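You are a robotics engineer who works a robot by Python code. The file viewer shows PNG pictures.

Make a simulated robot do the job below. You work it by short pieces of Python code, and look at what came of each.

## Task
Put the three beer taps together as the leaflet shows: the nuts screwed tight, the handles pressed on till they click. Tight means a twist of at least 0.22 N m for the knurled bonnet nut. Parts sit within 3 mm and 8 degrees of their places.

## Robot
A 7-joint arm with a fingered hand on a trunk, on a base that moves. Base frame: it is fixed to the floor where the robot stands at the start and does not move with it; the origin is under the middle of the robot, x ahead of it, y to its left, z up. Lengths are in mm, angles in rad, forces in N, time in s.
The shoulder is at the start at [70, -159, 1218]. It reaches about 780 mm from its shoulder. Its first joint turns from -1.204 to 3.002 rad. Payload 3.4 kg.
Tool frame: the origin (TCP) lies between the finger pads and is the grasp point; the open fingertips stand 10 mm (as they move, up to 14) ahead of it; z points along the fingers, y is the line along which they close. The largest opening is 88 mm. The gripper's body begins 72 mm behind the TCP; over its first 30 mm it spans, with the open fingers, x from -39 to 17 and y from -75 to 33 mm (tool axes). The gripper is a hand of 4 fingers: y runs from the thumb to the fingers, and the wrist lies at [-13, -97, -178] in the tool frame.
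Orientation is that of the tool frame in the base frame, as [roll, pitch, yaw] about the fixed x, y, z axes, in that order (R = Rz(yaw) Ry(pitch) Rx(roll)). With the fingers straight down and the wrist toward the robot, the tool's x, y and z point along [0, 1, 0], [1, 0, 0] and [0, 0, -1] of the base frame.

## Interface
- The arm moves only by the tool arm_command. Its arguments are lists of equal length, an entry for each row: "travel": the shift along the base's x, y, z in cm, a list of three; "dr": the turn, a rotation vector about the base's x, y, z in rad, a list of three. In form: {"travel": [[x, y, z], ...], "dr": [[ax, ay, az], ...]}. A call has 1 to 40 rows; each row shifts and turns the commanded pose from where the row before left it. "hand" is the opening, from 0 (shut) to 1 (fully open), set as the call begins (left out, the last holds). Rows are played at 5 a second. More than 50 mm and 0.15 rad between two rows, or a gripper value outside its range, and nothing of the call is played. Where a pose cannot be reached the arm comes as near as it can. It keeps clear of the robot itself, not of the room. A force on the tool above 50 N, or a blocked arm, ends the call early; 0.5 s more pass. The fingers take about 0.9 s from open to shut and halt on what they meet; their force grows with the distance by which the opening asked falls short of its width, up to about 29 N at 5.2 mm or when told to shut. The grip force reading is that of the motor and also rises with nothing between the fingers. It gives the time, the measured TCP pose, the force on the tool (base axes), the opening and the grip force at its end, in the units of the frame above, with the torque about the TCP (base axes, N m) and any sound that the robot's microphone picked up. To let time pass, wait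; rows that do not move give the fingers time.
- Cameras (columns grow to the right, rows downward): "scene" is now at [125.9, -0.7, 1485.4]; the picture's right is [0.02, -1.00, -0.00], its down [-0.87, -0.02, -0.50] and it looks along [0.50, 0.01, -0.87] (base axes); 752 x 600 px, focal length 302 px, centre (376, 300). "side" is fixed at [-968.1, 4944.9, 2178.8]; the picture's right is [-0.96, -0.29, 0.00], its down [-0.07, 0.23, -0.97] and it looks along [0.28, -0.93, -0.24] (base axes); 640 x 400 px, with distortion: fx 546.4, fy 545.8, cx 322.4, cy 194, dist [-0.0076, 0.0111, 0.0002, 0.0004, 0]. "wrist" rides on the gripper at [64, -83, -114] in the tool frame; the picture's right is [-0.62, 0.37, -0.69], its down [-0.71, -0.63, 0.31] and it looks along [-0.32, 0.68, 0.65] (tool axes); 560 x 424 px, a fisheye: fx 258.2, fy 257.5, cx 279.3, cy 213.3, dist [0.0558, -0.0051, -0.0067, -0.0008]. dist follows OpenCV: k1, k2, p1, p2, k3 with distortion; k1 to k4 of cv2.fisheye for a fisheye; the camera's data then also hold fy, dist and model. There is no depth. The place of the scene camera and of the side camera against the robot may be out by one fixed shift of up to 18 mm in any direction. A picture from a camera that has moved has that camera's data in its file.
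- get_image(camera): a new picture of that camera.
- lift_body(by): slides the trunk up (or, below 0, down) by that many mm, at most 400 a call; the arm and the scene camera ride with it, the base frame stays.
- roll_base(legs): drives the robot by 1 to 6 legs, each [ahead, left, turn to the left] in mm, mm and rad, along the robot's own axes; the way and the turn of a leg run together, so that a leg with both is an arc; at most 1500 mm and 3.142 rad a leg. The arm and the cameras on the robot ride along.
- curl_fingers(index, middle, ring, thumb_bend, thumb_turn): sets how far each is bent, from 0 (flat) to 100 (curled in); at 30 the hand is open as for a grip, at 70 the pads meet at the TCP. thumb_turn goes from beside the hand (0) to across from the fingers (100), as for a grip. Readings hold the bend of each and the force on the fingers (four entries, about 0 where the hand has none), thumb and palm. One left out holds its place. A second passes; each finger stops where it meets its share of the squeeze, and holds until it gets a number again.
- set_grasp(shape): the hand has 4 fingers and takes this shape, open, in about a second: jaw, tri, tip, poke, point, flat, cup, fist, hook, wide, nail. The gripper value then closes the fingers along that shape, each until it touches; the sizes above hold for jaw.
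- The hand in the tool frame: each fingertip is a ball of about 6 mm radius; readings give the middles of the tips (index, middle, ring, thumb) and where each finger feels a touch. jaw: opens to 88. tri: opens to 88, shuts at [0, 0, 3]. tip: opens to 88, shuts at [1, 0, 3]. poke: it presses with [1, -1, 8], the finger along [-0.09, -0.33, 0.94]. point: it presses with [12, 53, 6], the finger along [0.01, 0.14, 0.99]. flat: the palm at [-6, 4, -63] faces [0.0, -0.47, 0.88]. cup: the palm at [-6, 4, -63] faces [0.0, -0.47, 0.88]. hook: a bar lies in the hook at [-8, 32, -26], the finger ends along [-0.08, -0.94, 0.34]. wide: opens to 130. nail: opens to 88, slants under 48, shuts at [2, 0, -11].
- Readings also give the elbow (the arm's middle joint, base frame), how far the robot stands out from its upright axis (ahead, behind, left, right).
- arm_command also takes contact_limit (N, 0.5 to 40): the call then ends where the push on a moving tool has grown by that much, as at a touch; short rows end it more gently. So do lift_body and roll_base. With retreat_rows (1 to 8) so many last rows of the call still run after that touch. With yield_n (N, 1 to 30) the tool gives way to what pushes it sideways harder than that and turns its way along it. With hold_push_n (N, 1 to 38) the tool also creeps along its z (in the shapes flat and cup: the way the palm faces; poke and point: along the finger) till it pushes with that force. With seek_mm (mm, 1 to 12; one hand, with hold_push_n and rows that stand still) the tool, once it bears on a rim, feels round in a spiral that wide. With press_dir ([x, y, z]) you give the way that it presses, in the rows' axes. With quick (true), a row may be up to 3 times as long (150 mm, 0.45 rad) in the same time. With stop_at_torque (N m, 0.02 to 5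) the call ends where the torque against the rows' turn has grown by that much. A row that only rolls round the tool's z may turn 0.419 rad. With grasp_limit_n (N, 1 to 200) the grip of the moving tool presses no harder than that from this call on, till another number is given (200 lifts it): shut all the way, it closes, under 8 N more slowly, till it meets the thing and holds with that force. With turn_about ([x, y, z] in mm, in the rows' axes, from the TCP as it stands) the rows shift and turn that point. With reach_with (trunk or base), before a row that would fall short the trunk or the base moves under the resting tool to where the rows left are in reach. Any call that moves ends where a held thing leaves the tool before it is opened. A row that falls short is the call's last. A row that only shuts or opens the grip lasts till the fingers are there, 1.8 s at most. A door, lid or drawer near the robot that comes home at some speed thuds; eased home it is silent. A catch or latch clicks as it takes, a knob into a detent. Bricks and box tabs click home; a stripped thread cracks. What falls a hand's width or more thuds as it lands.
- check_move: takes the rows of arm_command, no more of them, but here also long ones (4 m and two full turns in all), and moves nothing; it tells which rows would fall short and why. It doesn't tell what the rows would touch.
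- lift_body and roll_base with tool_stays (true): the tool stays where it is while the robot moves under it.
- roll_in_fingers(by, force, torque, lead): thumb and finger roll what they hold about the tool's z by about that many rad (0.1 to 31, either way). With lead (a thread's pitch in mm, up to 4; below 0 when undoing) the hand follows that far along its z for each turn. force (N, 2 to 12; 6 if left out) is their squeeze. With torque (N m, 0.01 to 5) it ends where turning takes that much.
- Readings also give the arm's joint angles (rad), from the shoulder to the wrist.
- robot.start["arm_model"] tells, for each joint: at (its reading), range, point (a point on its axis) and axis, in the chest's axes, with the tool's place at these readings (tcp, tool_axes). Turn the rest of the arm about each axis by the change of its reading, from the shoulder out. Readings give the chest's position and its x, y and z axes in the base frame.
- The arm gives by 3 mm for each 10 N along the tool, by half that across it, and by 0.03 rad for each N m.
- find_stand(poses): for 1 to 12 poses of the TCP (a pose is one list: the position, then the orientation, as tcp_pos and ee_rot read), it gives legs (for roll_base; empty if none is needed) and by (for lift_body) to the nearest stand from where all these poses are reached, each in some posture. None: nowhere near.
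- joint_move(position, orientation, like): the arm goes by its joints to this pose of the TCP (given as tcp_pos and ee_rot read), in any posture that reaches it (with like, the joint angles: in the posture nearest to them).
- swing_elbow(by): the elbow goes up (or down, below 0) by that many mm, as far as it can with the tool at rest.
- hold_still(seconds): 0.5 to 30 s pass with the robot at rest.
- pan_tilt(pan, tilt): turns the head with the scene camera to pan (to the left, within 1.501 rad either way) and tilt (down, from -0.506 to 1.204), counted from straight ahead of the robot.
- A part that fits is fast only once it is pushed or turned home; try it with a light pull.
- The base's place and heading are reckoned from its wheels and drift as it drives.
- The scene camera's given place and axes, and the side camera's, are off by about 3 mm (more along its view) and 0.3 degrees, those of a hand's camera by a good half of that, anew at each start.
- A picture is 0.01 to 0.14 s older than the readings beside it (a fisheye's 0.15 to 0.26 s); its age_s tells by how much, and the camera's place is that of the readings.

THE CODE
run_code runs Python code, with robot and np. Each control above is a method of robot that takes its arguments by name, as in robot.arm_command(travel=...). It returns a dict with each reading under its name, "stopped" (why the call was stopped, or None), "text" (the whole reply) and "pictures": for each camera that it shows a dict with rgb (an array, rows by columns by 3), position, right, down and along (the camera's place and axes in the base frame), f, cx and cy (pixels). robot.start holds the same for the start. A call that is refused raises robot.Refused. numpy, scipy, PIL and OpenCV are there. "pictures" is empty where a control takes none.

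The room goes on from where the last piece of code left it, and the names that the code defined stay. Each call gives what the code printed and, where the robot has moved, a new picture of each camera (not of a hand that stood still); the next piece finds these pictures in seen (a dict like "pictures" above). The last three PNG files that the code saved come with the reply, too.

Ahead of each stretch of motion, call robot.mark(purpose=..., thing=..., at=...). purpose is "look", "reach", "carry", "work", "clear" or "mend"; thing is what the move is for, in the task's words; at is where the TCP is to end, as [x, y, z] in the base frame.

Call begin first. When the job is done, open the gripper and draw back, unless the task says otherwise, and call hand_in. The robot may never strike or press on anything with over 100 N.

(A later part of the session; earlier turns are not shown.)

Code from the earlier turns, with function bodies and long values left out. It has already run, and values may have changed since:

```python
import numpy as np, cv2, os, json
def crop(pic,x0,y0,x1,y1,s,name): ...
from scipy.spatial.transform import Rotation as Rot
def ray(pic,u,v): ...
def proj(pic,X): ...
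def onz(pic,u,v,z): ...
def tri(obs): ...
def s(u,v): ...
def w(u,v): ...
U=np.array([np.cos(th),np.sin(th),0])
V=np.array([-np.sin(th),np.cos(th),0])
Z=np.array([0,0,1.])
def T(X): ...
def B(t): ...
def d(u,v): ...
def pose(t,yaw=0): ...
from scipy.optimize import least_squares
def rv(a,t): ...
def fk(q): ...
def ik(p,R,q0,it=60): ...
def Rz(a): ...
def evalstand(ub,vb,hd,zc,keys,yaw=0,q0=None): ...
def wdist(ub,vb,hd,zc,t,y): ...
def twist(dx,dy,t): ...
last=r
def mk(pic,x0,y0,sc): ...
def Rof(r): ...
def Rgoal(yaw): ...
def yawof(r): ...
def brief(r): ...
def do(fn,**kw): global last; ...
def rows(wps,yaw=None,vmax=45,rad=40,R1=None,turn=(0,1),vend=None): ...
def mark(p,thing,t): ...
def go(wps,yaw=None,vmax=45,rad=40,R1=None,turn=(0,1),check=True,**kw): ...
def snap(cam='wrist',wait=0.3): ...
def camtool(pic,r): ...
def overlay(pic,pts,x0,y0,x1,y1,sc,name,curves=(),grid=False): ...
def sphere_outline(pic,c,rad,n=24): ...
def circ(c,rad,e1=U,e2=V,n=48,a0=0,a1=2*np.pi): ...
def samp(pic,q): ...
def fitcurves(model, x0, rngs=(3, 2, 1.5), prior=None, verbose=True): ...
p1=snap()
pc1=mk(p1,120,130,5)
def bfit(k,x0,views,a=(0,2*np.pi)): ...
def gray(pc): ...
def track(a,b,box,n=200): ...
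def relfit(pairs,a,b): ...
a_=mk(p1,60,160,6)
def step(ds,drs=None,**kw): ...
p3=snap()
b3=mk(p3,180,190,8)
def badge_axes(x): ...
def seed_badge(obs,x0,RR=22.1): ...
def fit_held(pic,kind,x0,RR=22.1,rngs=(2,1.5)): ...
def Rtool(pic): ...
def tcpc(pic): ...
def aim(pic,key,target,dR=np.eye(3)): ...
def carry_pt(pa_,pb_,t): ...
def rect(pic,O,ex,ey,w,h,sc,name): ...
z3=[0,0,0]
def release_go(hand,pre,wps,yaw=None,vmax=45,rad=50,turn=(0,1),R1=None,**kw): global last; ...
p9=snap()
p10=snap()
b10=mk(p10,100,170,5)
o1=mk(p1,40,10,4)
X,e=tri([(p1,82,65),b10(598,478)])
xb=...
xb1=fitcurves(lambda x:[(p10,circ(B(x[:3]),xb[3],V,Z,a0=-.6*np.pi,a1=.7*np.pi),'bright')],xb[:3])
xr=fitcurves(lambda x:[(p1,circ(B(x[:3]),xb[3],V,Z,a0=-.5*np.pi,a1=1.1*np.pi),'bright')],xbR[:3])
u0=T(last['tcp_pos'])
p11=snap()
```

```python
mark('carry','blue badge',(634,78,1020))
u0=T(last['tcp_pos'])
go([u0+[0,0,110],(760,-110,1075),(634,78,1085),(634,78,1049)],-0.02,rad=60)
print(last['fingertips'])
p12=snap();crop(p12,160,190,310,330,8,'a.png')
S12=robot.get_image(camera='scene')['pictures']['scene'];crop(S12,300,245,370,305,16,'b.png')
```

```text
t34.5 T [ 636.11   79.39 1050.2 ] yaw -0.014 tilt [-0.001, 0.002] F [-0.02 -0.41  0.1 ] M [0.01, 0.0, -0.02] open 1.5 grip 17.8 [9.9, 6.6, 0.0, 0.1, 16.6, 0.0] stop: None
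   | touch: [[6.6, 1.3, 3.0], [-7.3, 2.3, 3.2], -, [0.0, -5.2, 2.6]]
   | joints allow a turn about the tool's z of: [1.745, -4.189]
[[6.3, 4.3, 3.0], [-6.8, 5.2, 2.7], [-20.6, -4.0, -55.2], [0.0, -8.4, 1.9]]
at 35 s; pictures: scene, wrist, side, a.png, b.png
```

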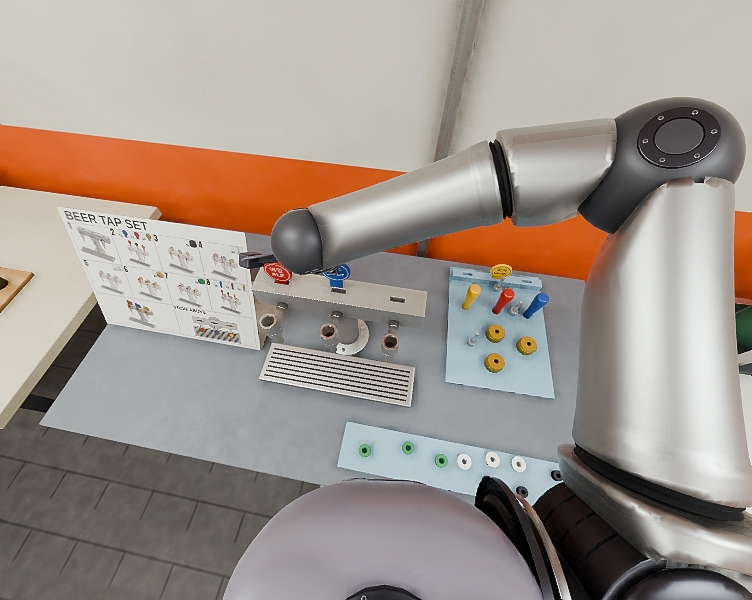

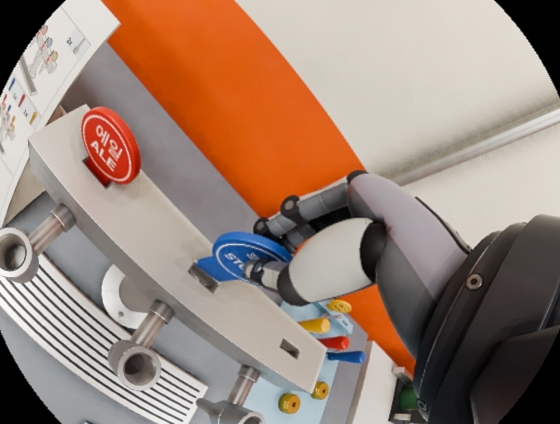

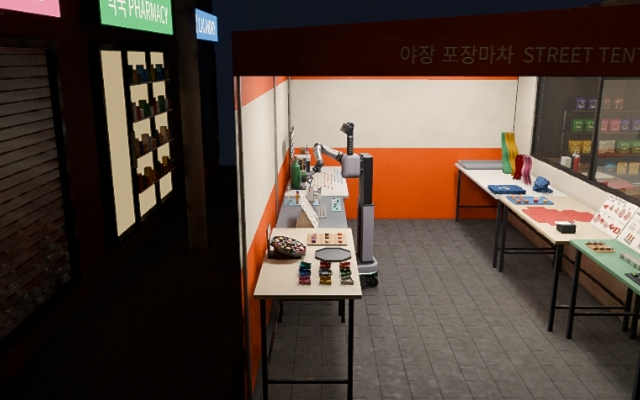

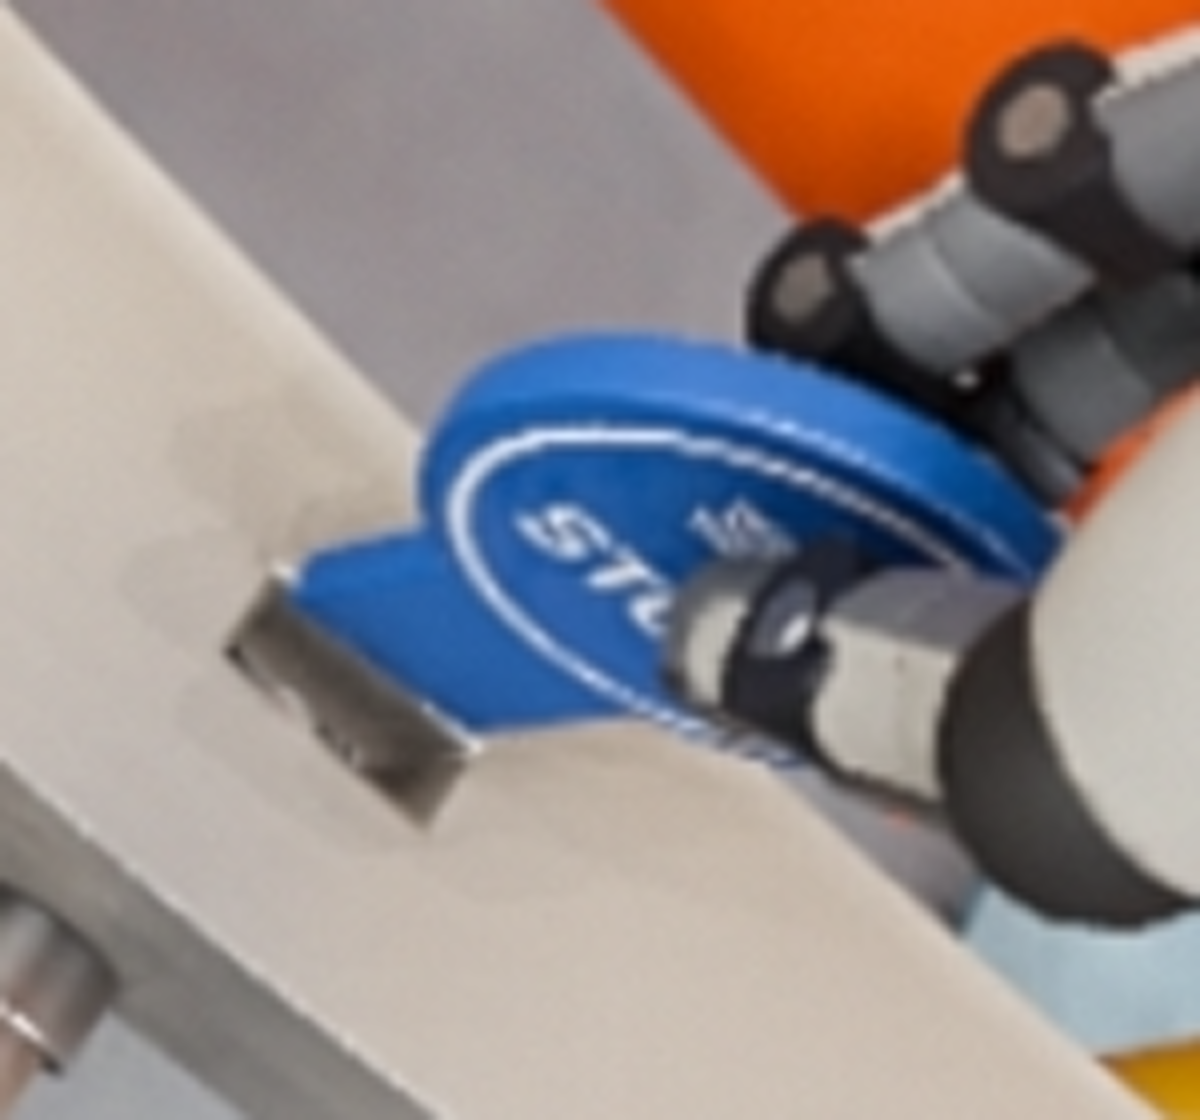

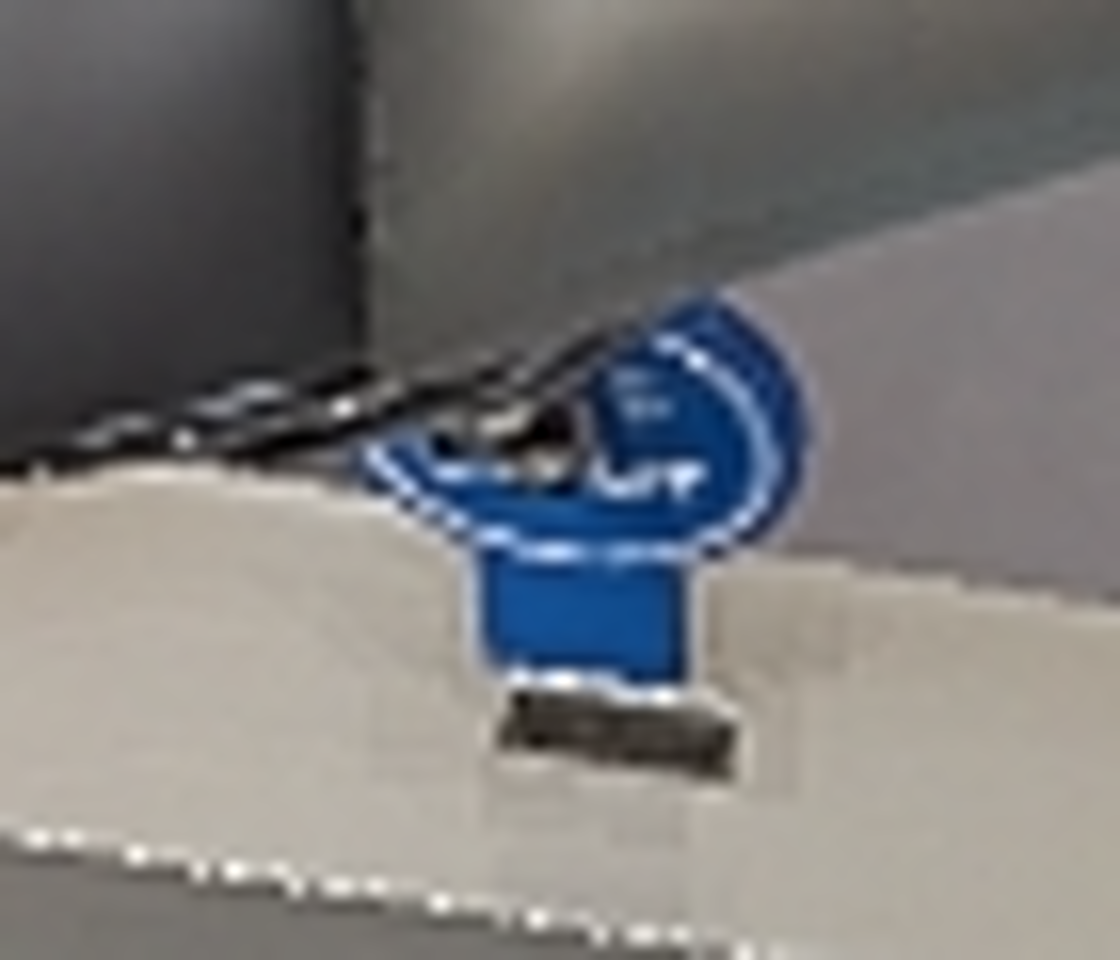

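```python
ZT=979.0
def shifted(pic,obs,Xs,z):
    """copy of pic moved in u,v so that obs land on Xs at height z"""
    d_=np.mean([B(X)-onz(*o,z) for o,X in zip(obs,Xs)],0);q=dict(pic);q['position']=pic['position']+d_;return q
def tab_measure(pw,ps,sw,ss,tw,ts):
    Xs=[T(onz(*o,ZT)) for o in sw];print('slot',Xs,'centre',np.mean(Xs,0))
    q=shifted(ps,ss,Xs,ZT);out=[]
    for a,b in zip(tw,ts):
        X,e=tri([a,(q,b[1],b[2])]);out.append(T(X));print('tab',T(X),e)
    return np.mean(Xs,0),np.mean(out,0)
a12=mk(p12,160,190,8);s12=mk(S12,300,245,16)
sc_,tb=tab_measure(p12,S12,[a12(*q) for q in [(222,651),(281,568),(478,748),(424,832)]],[s12(*q) for q in [(495,750),(512,680),(745,705),(730,783)]],[a12(292,598),a12(476,735)],[s12(483,665),s12(688,686)])
def fit_badge(pic,ringobs,tabobs,x0,RR=22.87,L=None):
    def res(x):
        c,eu,ev,ez=badge_axes(x);o_=[]
        for ob in ringobs:
            o,d_=ray(*ob);X=o+d_*((c-o)@eu)/(d_@eu);o_.append(np.linalg.norm(X-c)-RR)
        for sg,ob in zip((1,-1),tabobs): o_+=list((proj(pic,c+sg*x[7]*ev-x[6]*ez)-ob[1:])*.7)
        return np.r_[o_,x[5]/0.1*.3,(x[6]-(L or 47))*(1 if L else .02),(x[7]-12)*.3]
    s_=least_squares(res,np.r_[x0,0,0,0,47,12]);x=s_.x;c,eu,ev,ez=badge_axes(x)
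    print('c rel',x[:3]-tcpc(pic),'rot deg',x[3:6]*57.3,'L,hw',x[6:],'tab',T(c-x[6]*ez),'res',np.abs(s_.fun).max().round(2));return x
xr_=fit_badge(p3,[b3(*q) for q in [(315,480),(380,398),(460,386),(620,428),(760,515),(345,580),(430,675),(560,750),(690,778)]],[b3(171,603),b3(343,763)],tcpc(p3)+[-2,1,-11])
xb_=fit_badge(p12,[a12(*q) for q in [(457,515),(500,452),(600,435),(720,452),(850,500),(950,560),(490,605),(560,665),(650,712),(780,760)]],[a12(292,598),a12(476,735)],tcpc(p12)+[-4,1,-11]);print(tcpc(p12))
```

```text
slot [array([626.2 ,  94.58, 979.  ]), array([636.97,  94.65, 979.  ]), array([636.49,  66.62, 979.  ]), array([625.51,  66.83, 979.  ])] centre [631.29  80.67 979.  ]
tab [629.39  95.74 992.58] [0.1, 0.1]
tab [633.02  71.57 988.68] [0.0, 0.0]
c rel [ -0.84   0.03 -12.53] rot deg [ 1.93  3.42 -0.2 ] L,hw [45.28 11.8 ] tab [ 624.04  111.9  1030.84] res 0.24
c rel [-6.41  2.27 -5.41] rot deg [7.45 1.82 7.89] L,hw [44.34 11.56] tab [ 626.91   86.96 1000.07] res 0.54
[ 635.11   79.05 1049.42]
at 35 s; pictures: none, as the robot has not moved
```

```python
Rb=Rot.from_rotvec(B(np.radians([7.7,1.2,8.0]))).as_matrix()
key=tb+3.3*T(Rb@U)
dR=Rz(-0.015)@Rb.T
tg,Rg=aim(p12,key,sc_+[0,0,4.5],dR);print(tg)
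go([tg],R1=Rg,vmax=10)
p13=snap();crop(p13,160,190,310,330,8,'a.png')
S13=robot.get_image(camera='scene')['pictures']['scene'];crop(S13,300,245,370,305,16,'b.png')
```

```text
[ 631.58   83.9  1043.26]
t35.6 T [ 630.32   84.4  1042.  ] yaw -0.162 tilt [0.008, -0.135] F [-0.34 -0.42 -0.3 ] M [0.01, -0.03, 0.02] open 1.2 grip 17.6 [9.9, 6.5, 0.0, 0.0, 16.6, 0.0] stop: None
   | touch: [[8.3, 0.8, 4.1], [-7.4, 2.5, 3.0], -, [0.5, -5.1, 2.4]]
   | joints allow a turn about the tool's z of: [1.571, -3.84]
at 36 s; pictures: scene, wrist, side, a.png, b.png
```

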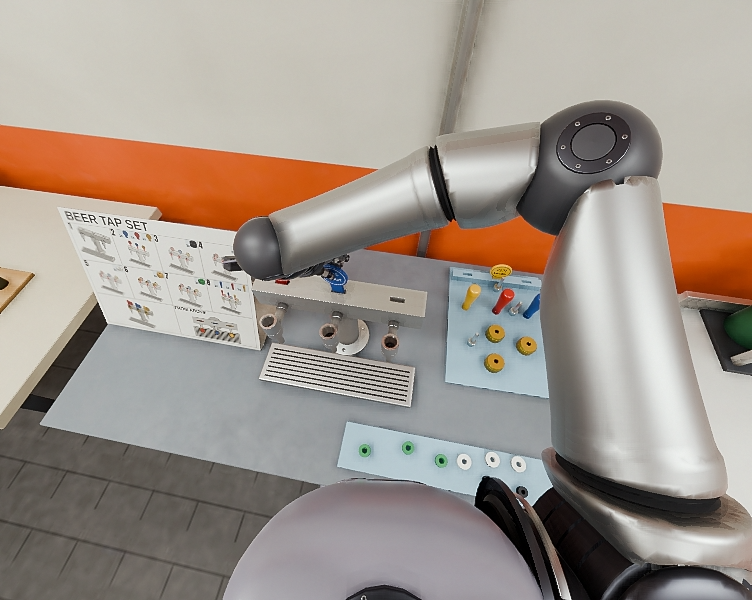

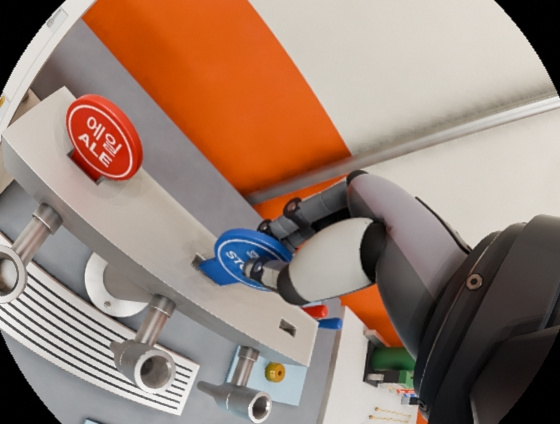

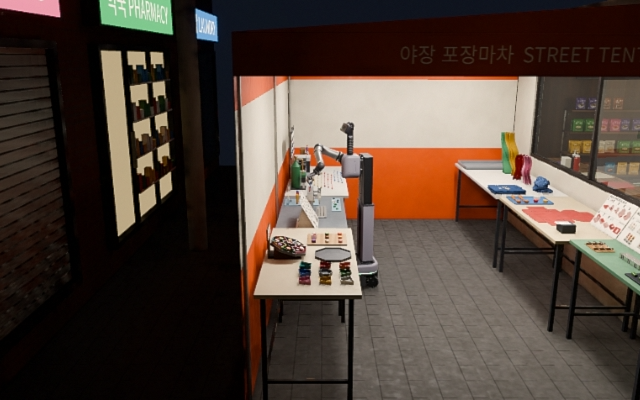

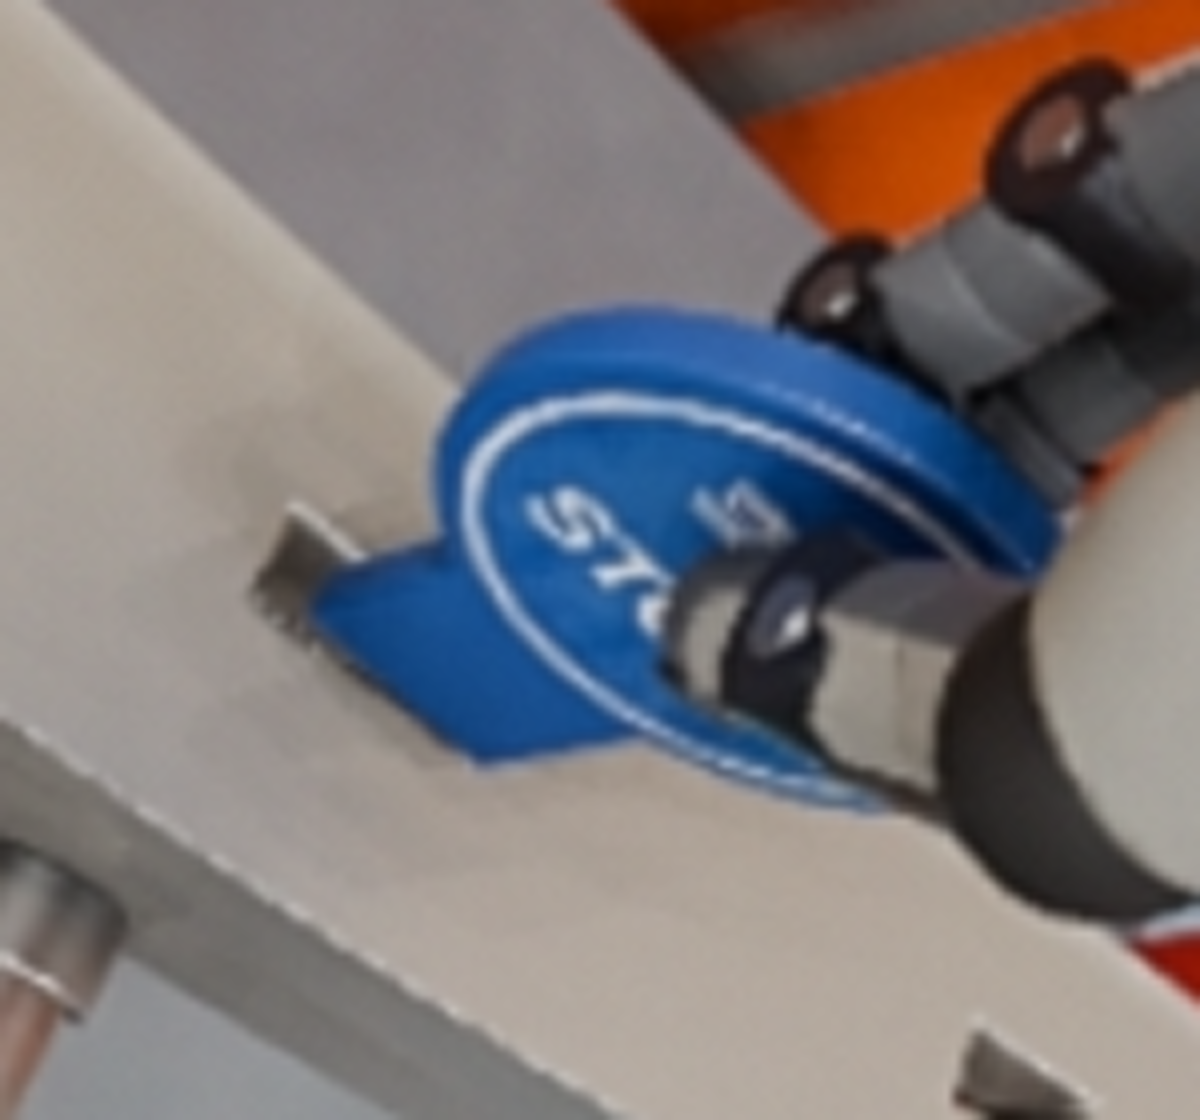

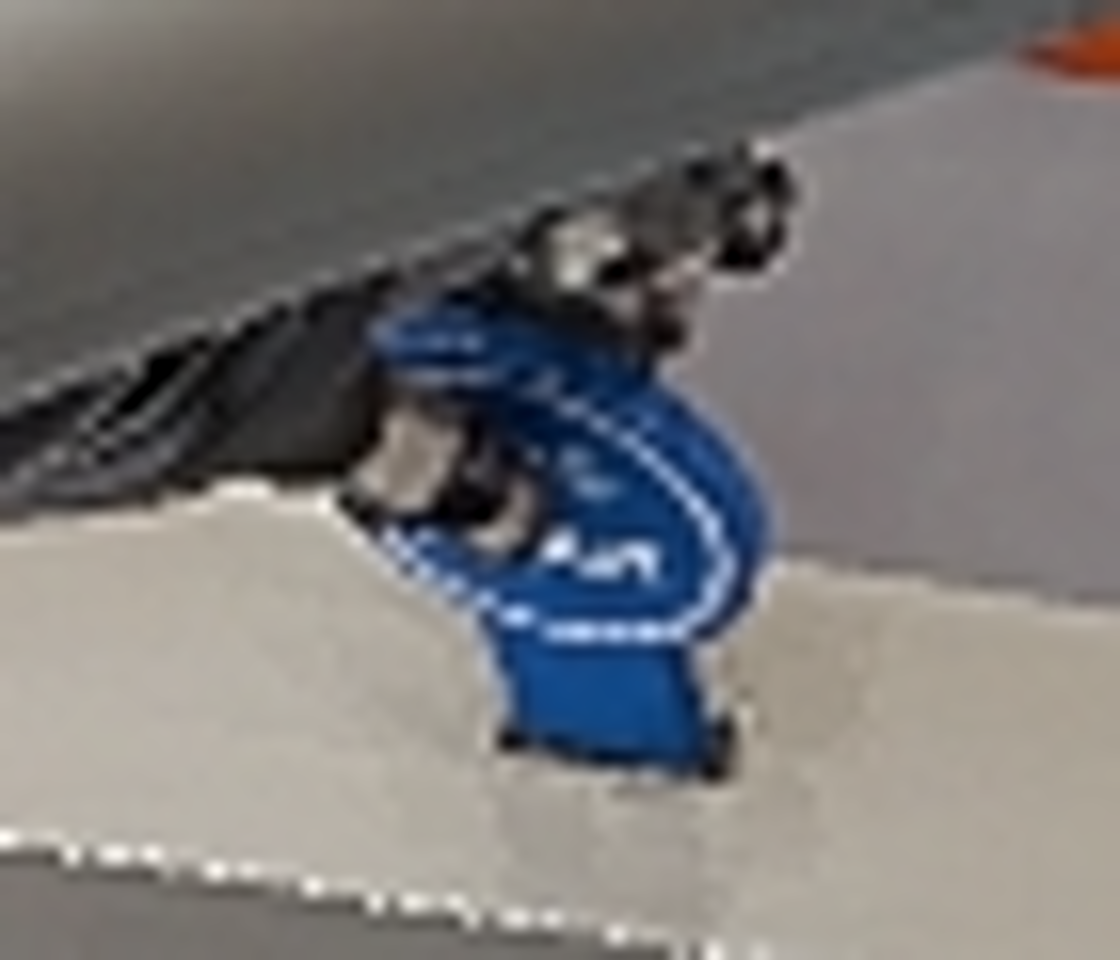

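```python
a13=mk(p13,160,190,8);s13=mk(S13,300,245,16)
L1=T(onz(*a13(246,590),ZT));L2=T(onz(*a13(294,502),ZT));print(L1,L2)
slotc=(L1+L2)/2+[-0.3,-14,0];print('slot centre',slotc)
Xs=[L1,L2,L2+[-.5,-28,0],L1+[-.5,-28,0]]
q=shifted(S13,[s13(*a) for a in [(495,750),(512,680),(745,705),(730,783)]],Xs,ZT)
for a,b in zip([a13(308,618),a13(478,772)],[s13(522,738),s13(702,770)]):
    X,e=tri([a,(q,b[1],b[2])]);print(T(X),e)
xb_=fit_badge(p13,[a13(*q) for q in [(472,500),(510,430),(610,402),(720,420),(850,480),(950,550),(505,600),(570,675),(680,745),(810,792)]],[a13(308,618),a13(478,772)],tcpc(p13)+[-4,1,-11]);print(tcpc(p13))
pp=snap();crop(pp,160,190,310,330,8,'a.png')
```

```text
[626.3   94.85 979.  ] [636.54  94.53 979.  ]
slot centre [631.12  80.69 979.  ]
[625.03  90.82 984.62] [0.3, 0.3]
[622.43  67.83 986.36] [0.4, 0.4]
c rel [-4.73  1.02 -7.48] rot deg [-4.75  1.27 -8.66] L,hw [47.92 11.36] tab [622.93  80.47 987.34] res 0.45
[ 629.02   83.33 1042.57]
at 36 s; pictures: a.png
```

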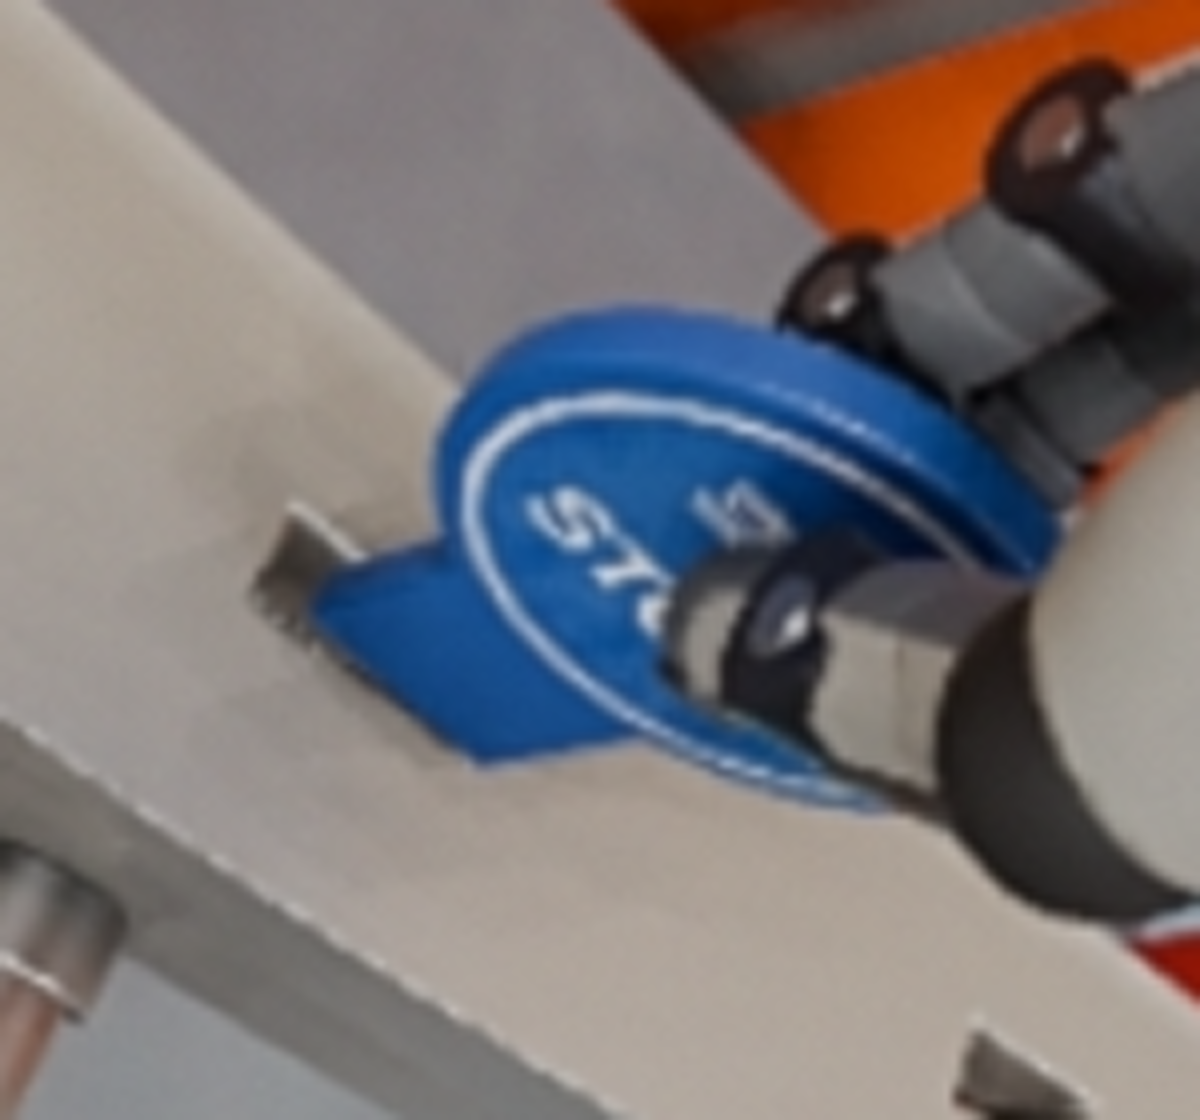

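```python
Rb=Rot.from_rotvec(B(np.radians([-4.5,1.2,-7.3]))).as_matrix()
key=np.array([623.7,79.3,985.5])+3.3*T(Rb@U)
dR=Rz(-0.015)@Rb.T
tg,Rg=aim(p13,key,slotc+[0,0,3.5],dR);print(tg)
tr,dr=rows([tg],R1=Rg,vmax=2.0)
do('arm_command',travel=tr,dr=dr);print(len(tr),last['fingertips'])
p14=snap();crop(p14,160,190,310,330,8,'a.png')
S14=robot.get_image(camera='scene')['pictures']['scene'];crop(S14,300,245,370,305,16,'b.png')
```

```text
[ 632.98   81.87 1039.26]
t36.8 T [ 632.24   81.1  1039.8 ] yaw -0.064 tilt [0.038, -0.054] F [ 0.18 -0.79  0.4 ] M [-0.03, 0.0, -0.01] open 1.3 grip 17.8 [9.8, 6.6, 0.0, 0.0, 16.4, 0.0] stop: None
   | touch: [[7.0, 0.5, 3.3], [-6.9, 1.1, 2.6], -, [0.9, -4.0, 1.8]]
   | joints allow a turn about the tool's z of: [1.571, -4.363]
4 [[6.9, 4.3, 2.8], [-6.8, 5.2, 2.7], [-20.6, -4.0, -55.2], [1.0, -7.9, 1.9]]
at 37 s; pictures: scene, wrist, side, a.png, b.png
```

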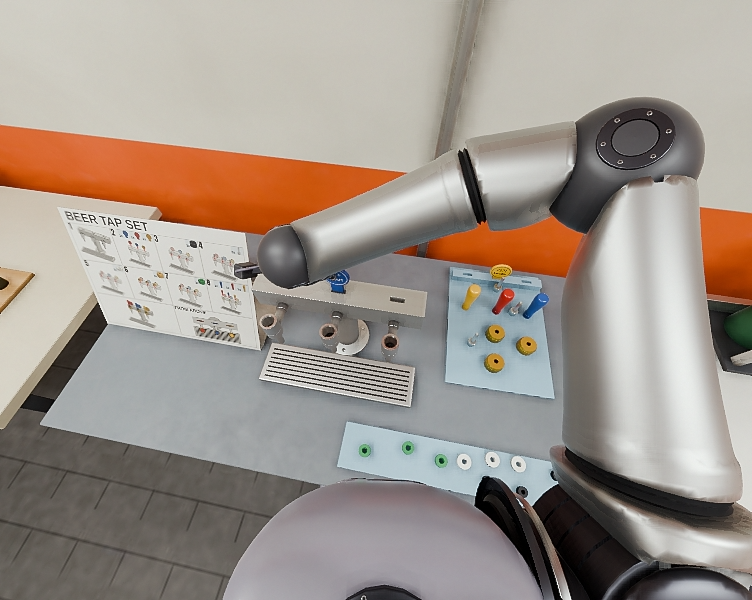

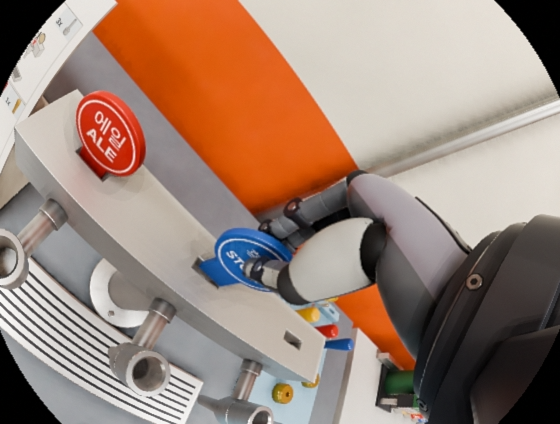

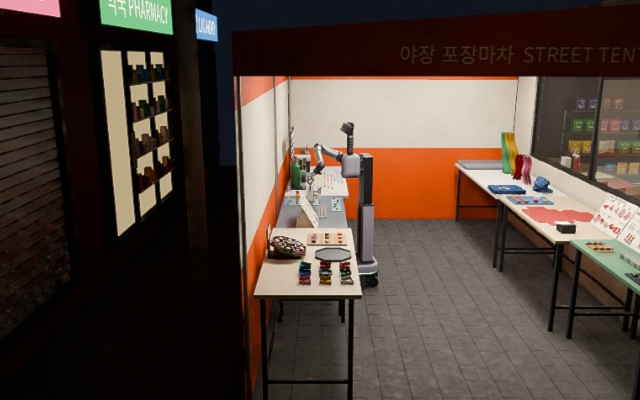

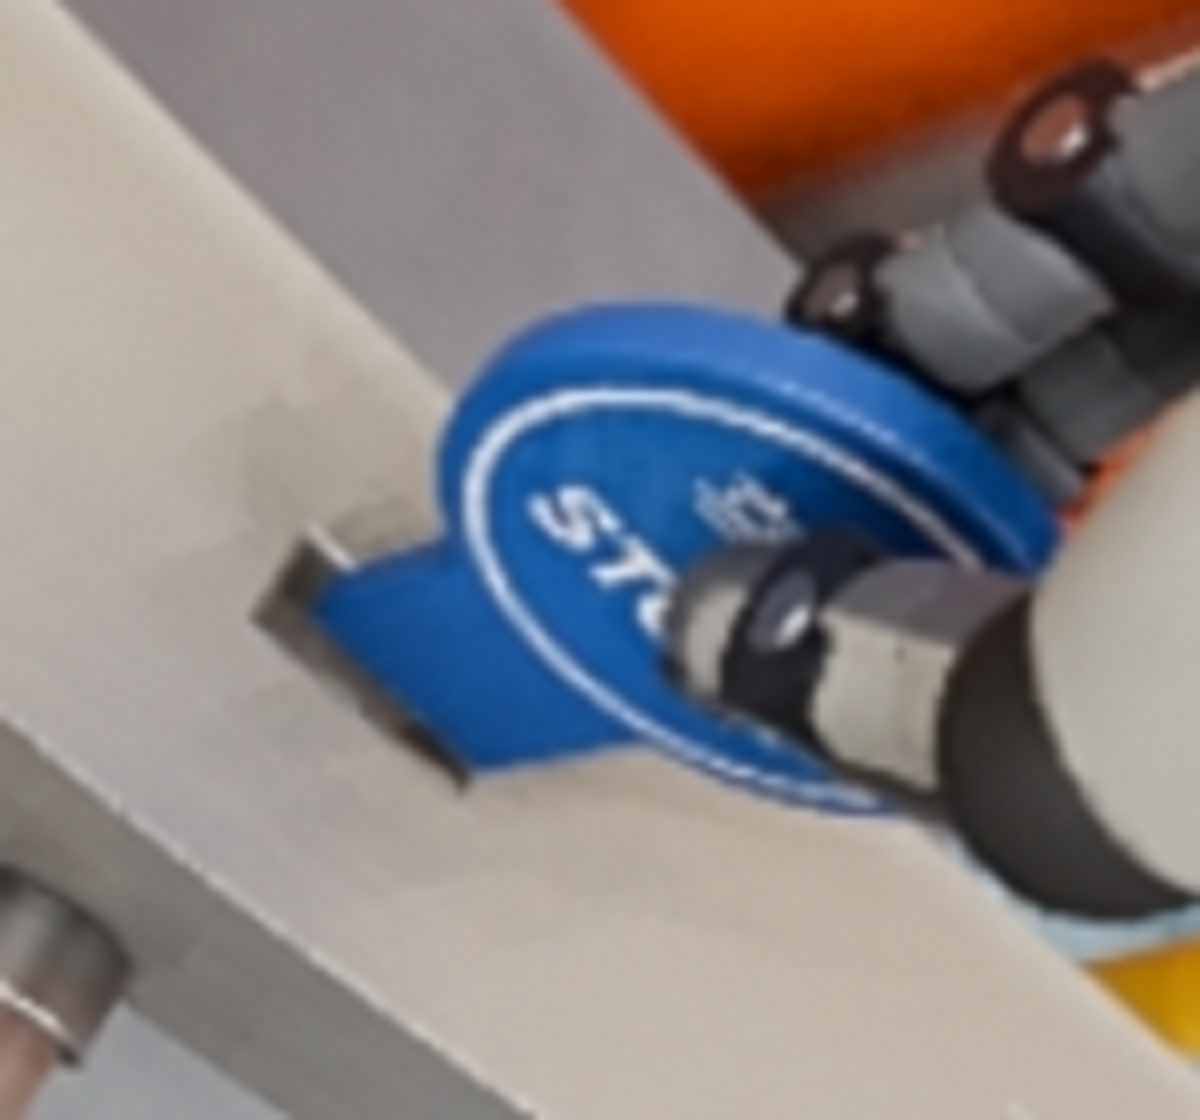

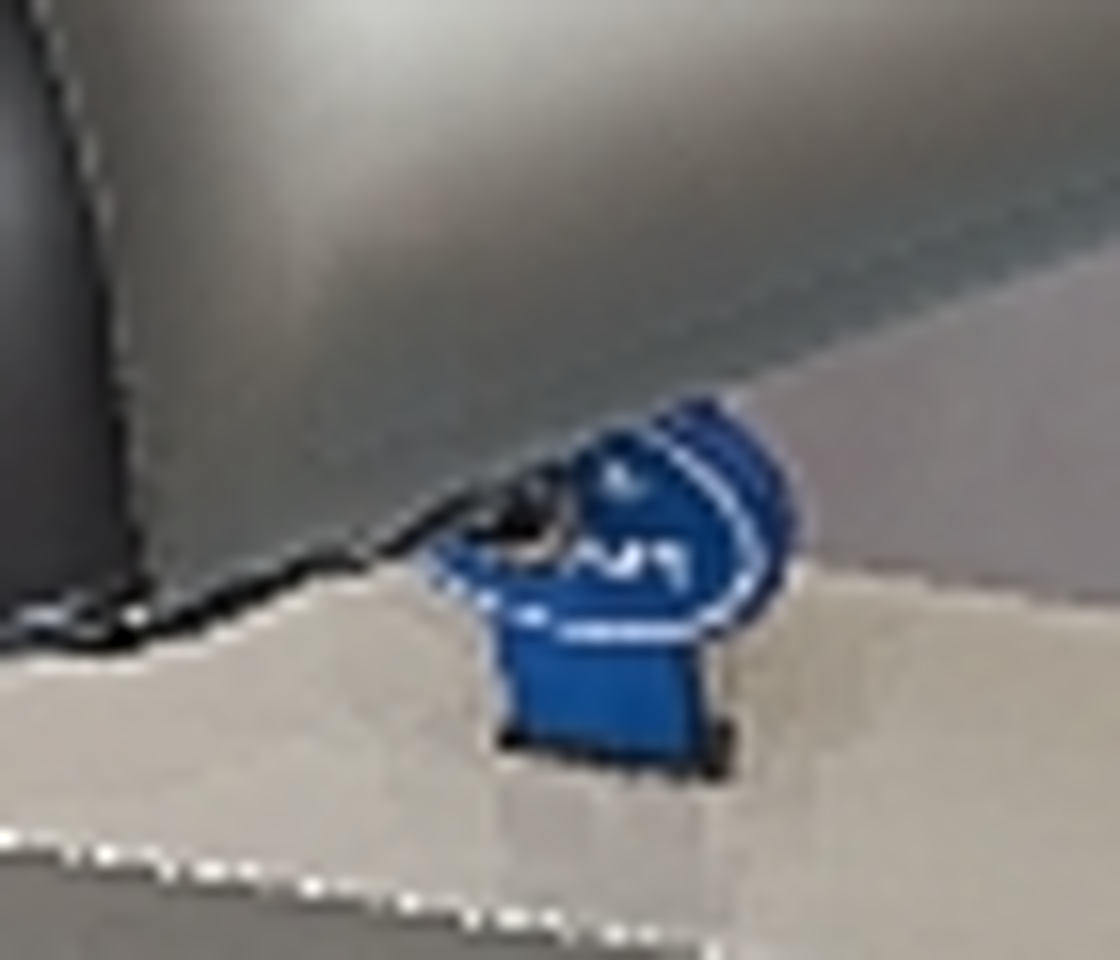

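```python
r=step([[0.8,0,-1]]+[[0,0,-3.5]]*9,drs=[[0,0,0.04]]+[z3]*9,contact_limit=8)
p15=snap();crop(p15,160,190,310,330,8,'a.png')
```

```text
t39.4 T [ 632.41   80.31 1017.1 ] yaw -0.029 tilt [0.04, -0.05] F [ 1.74 -2.52  2.9 ] M [-0.03, -0.04, -0.06] open 1.3 grip 17.9 [13.1, 6.6, 0.0, 0.0, 18.9, 0.1] stop: stopped in row 10: the force on the tool changed by as much as was asked; the commanded pose now lies on the row's line, as far along as the tool got
   | touch: [[11.1, -0.1, 3.5], [-6.6, 1.1, 1.4], -, [1.6, -4.6, 1.5]]
   | joints allow a turn about the tool's z of: [1.571, -1.222]
   | stopped in row 10: the force on the tool changed by as much as was asked; the commanded pose now lies on the row's line, as far along as the tool got
at 39 s; pictures: scene, wrist, side, a.png
```

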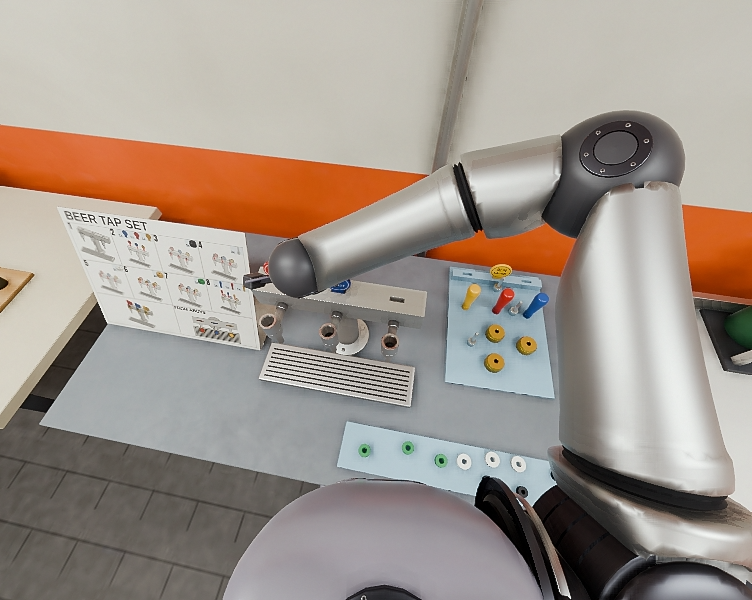

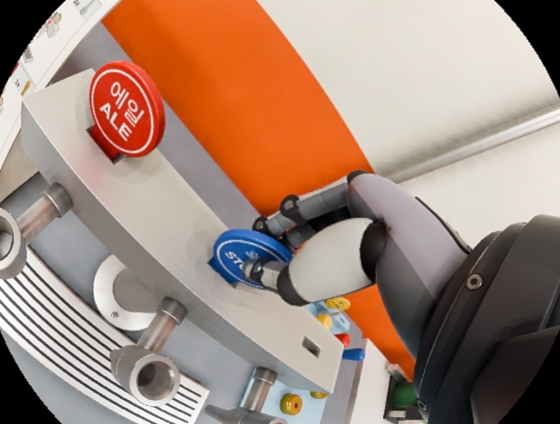

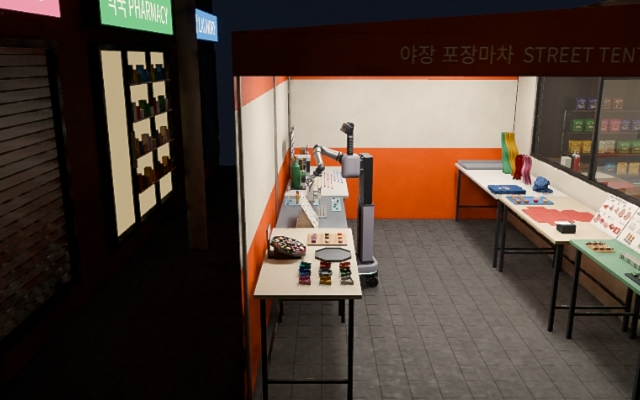

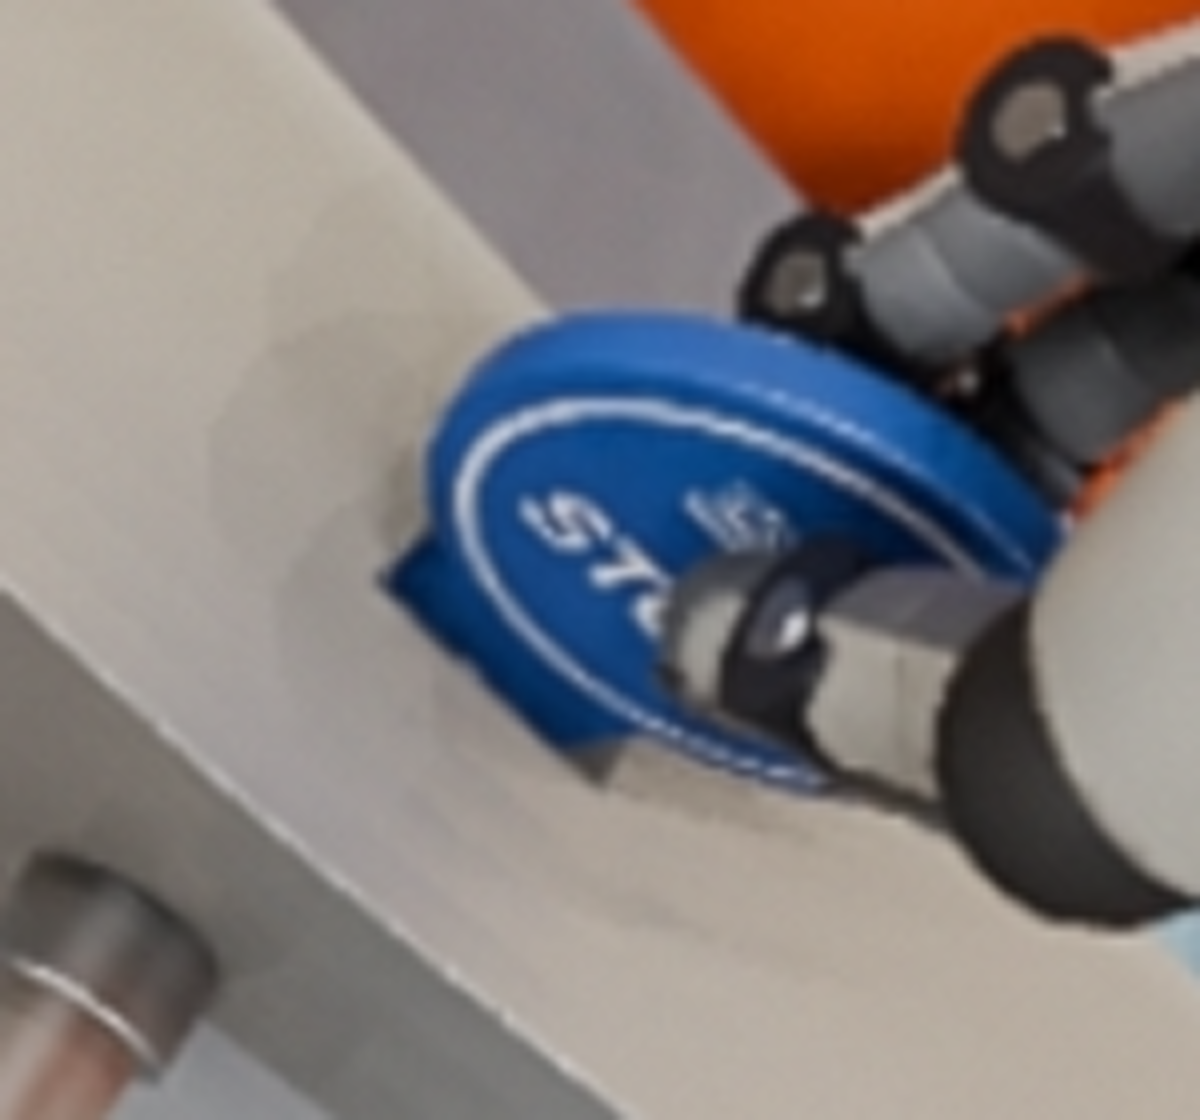

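```python
mark('clear','blue badge',(634,80,1062))
u0=T(last['tcp_pos'])
release_go(0.25,[[0,0,1],[0,0,0]],[u0+[0,0,45]],vmax=25,count=0)
p16=snap()
mark('reach','yellow badge',(857,-293,832))
go([(680,-10,1080),(800,-230,1030),(856,-293,930),(856,-293,864)],0,rad=70,hand=0.21)
p17=snap();crop(p16,50,90,310,360,4.5,'a.png');crop(p17,130,190,300,360,7,'b.png');print(last['fingertips'])
```

```text
t41.6 T [ 632.56   80.79 1061.9 ] yaw -0.020 tilt [0.002, -0.003] F [-0.72 -0.3  -0.6 ] M [0.01, -0.01, 0.01] open 23.6 grip 0.0 [0.0, 0.0, 0.0, 0.0, 0.1, 0.0] stop: None
   | joints allow a turn about the tool's z of: [1.745, -4.189]
t45.6 T [ 854.63 -292.13  865.9 ] yaw -0.000 tilt [0.002, -0.003] F [-0.4  -0.61 -0.2 ] M [-0.02, 0.0, 0.03] open 18.0 grip 0.0 [0.0, 0.1, 0.0, 0.1, 0.0, 0.0] stop: None
   | joints allow a turn about the tool's z of: [1.571, 0.0]
[[7.3, 15.1, 4.3], [-8.1, 15.0, 3.5], [-21.1, -5.7, -47.4], [0.1, -16.2, 2.6]]
at 46 s; pictures: scene, wrist, side, a.png, b.png
```

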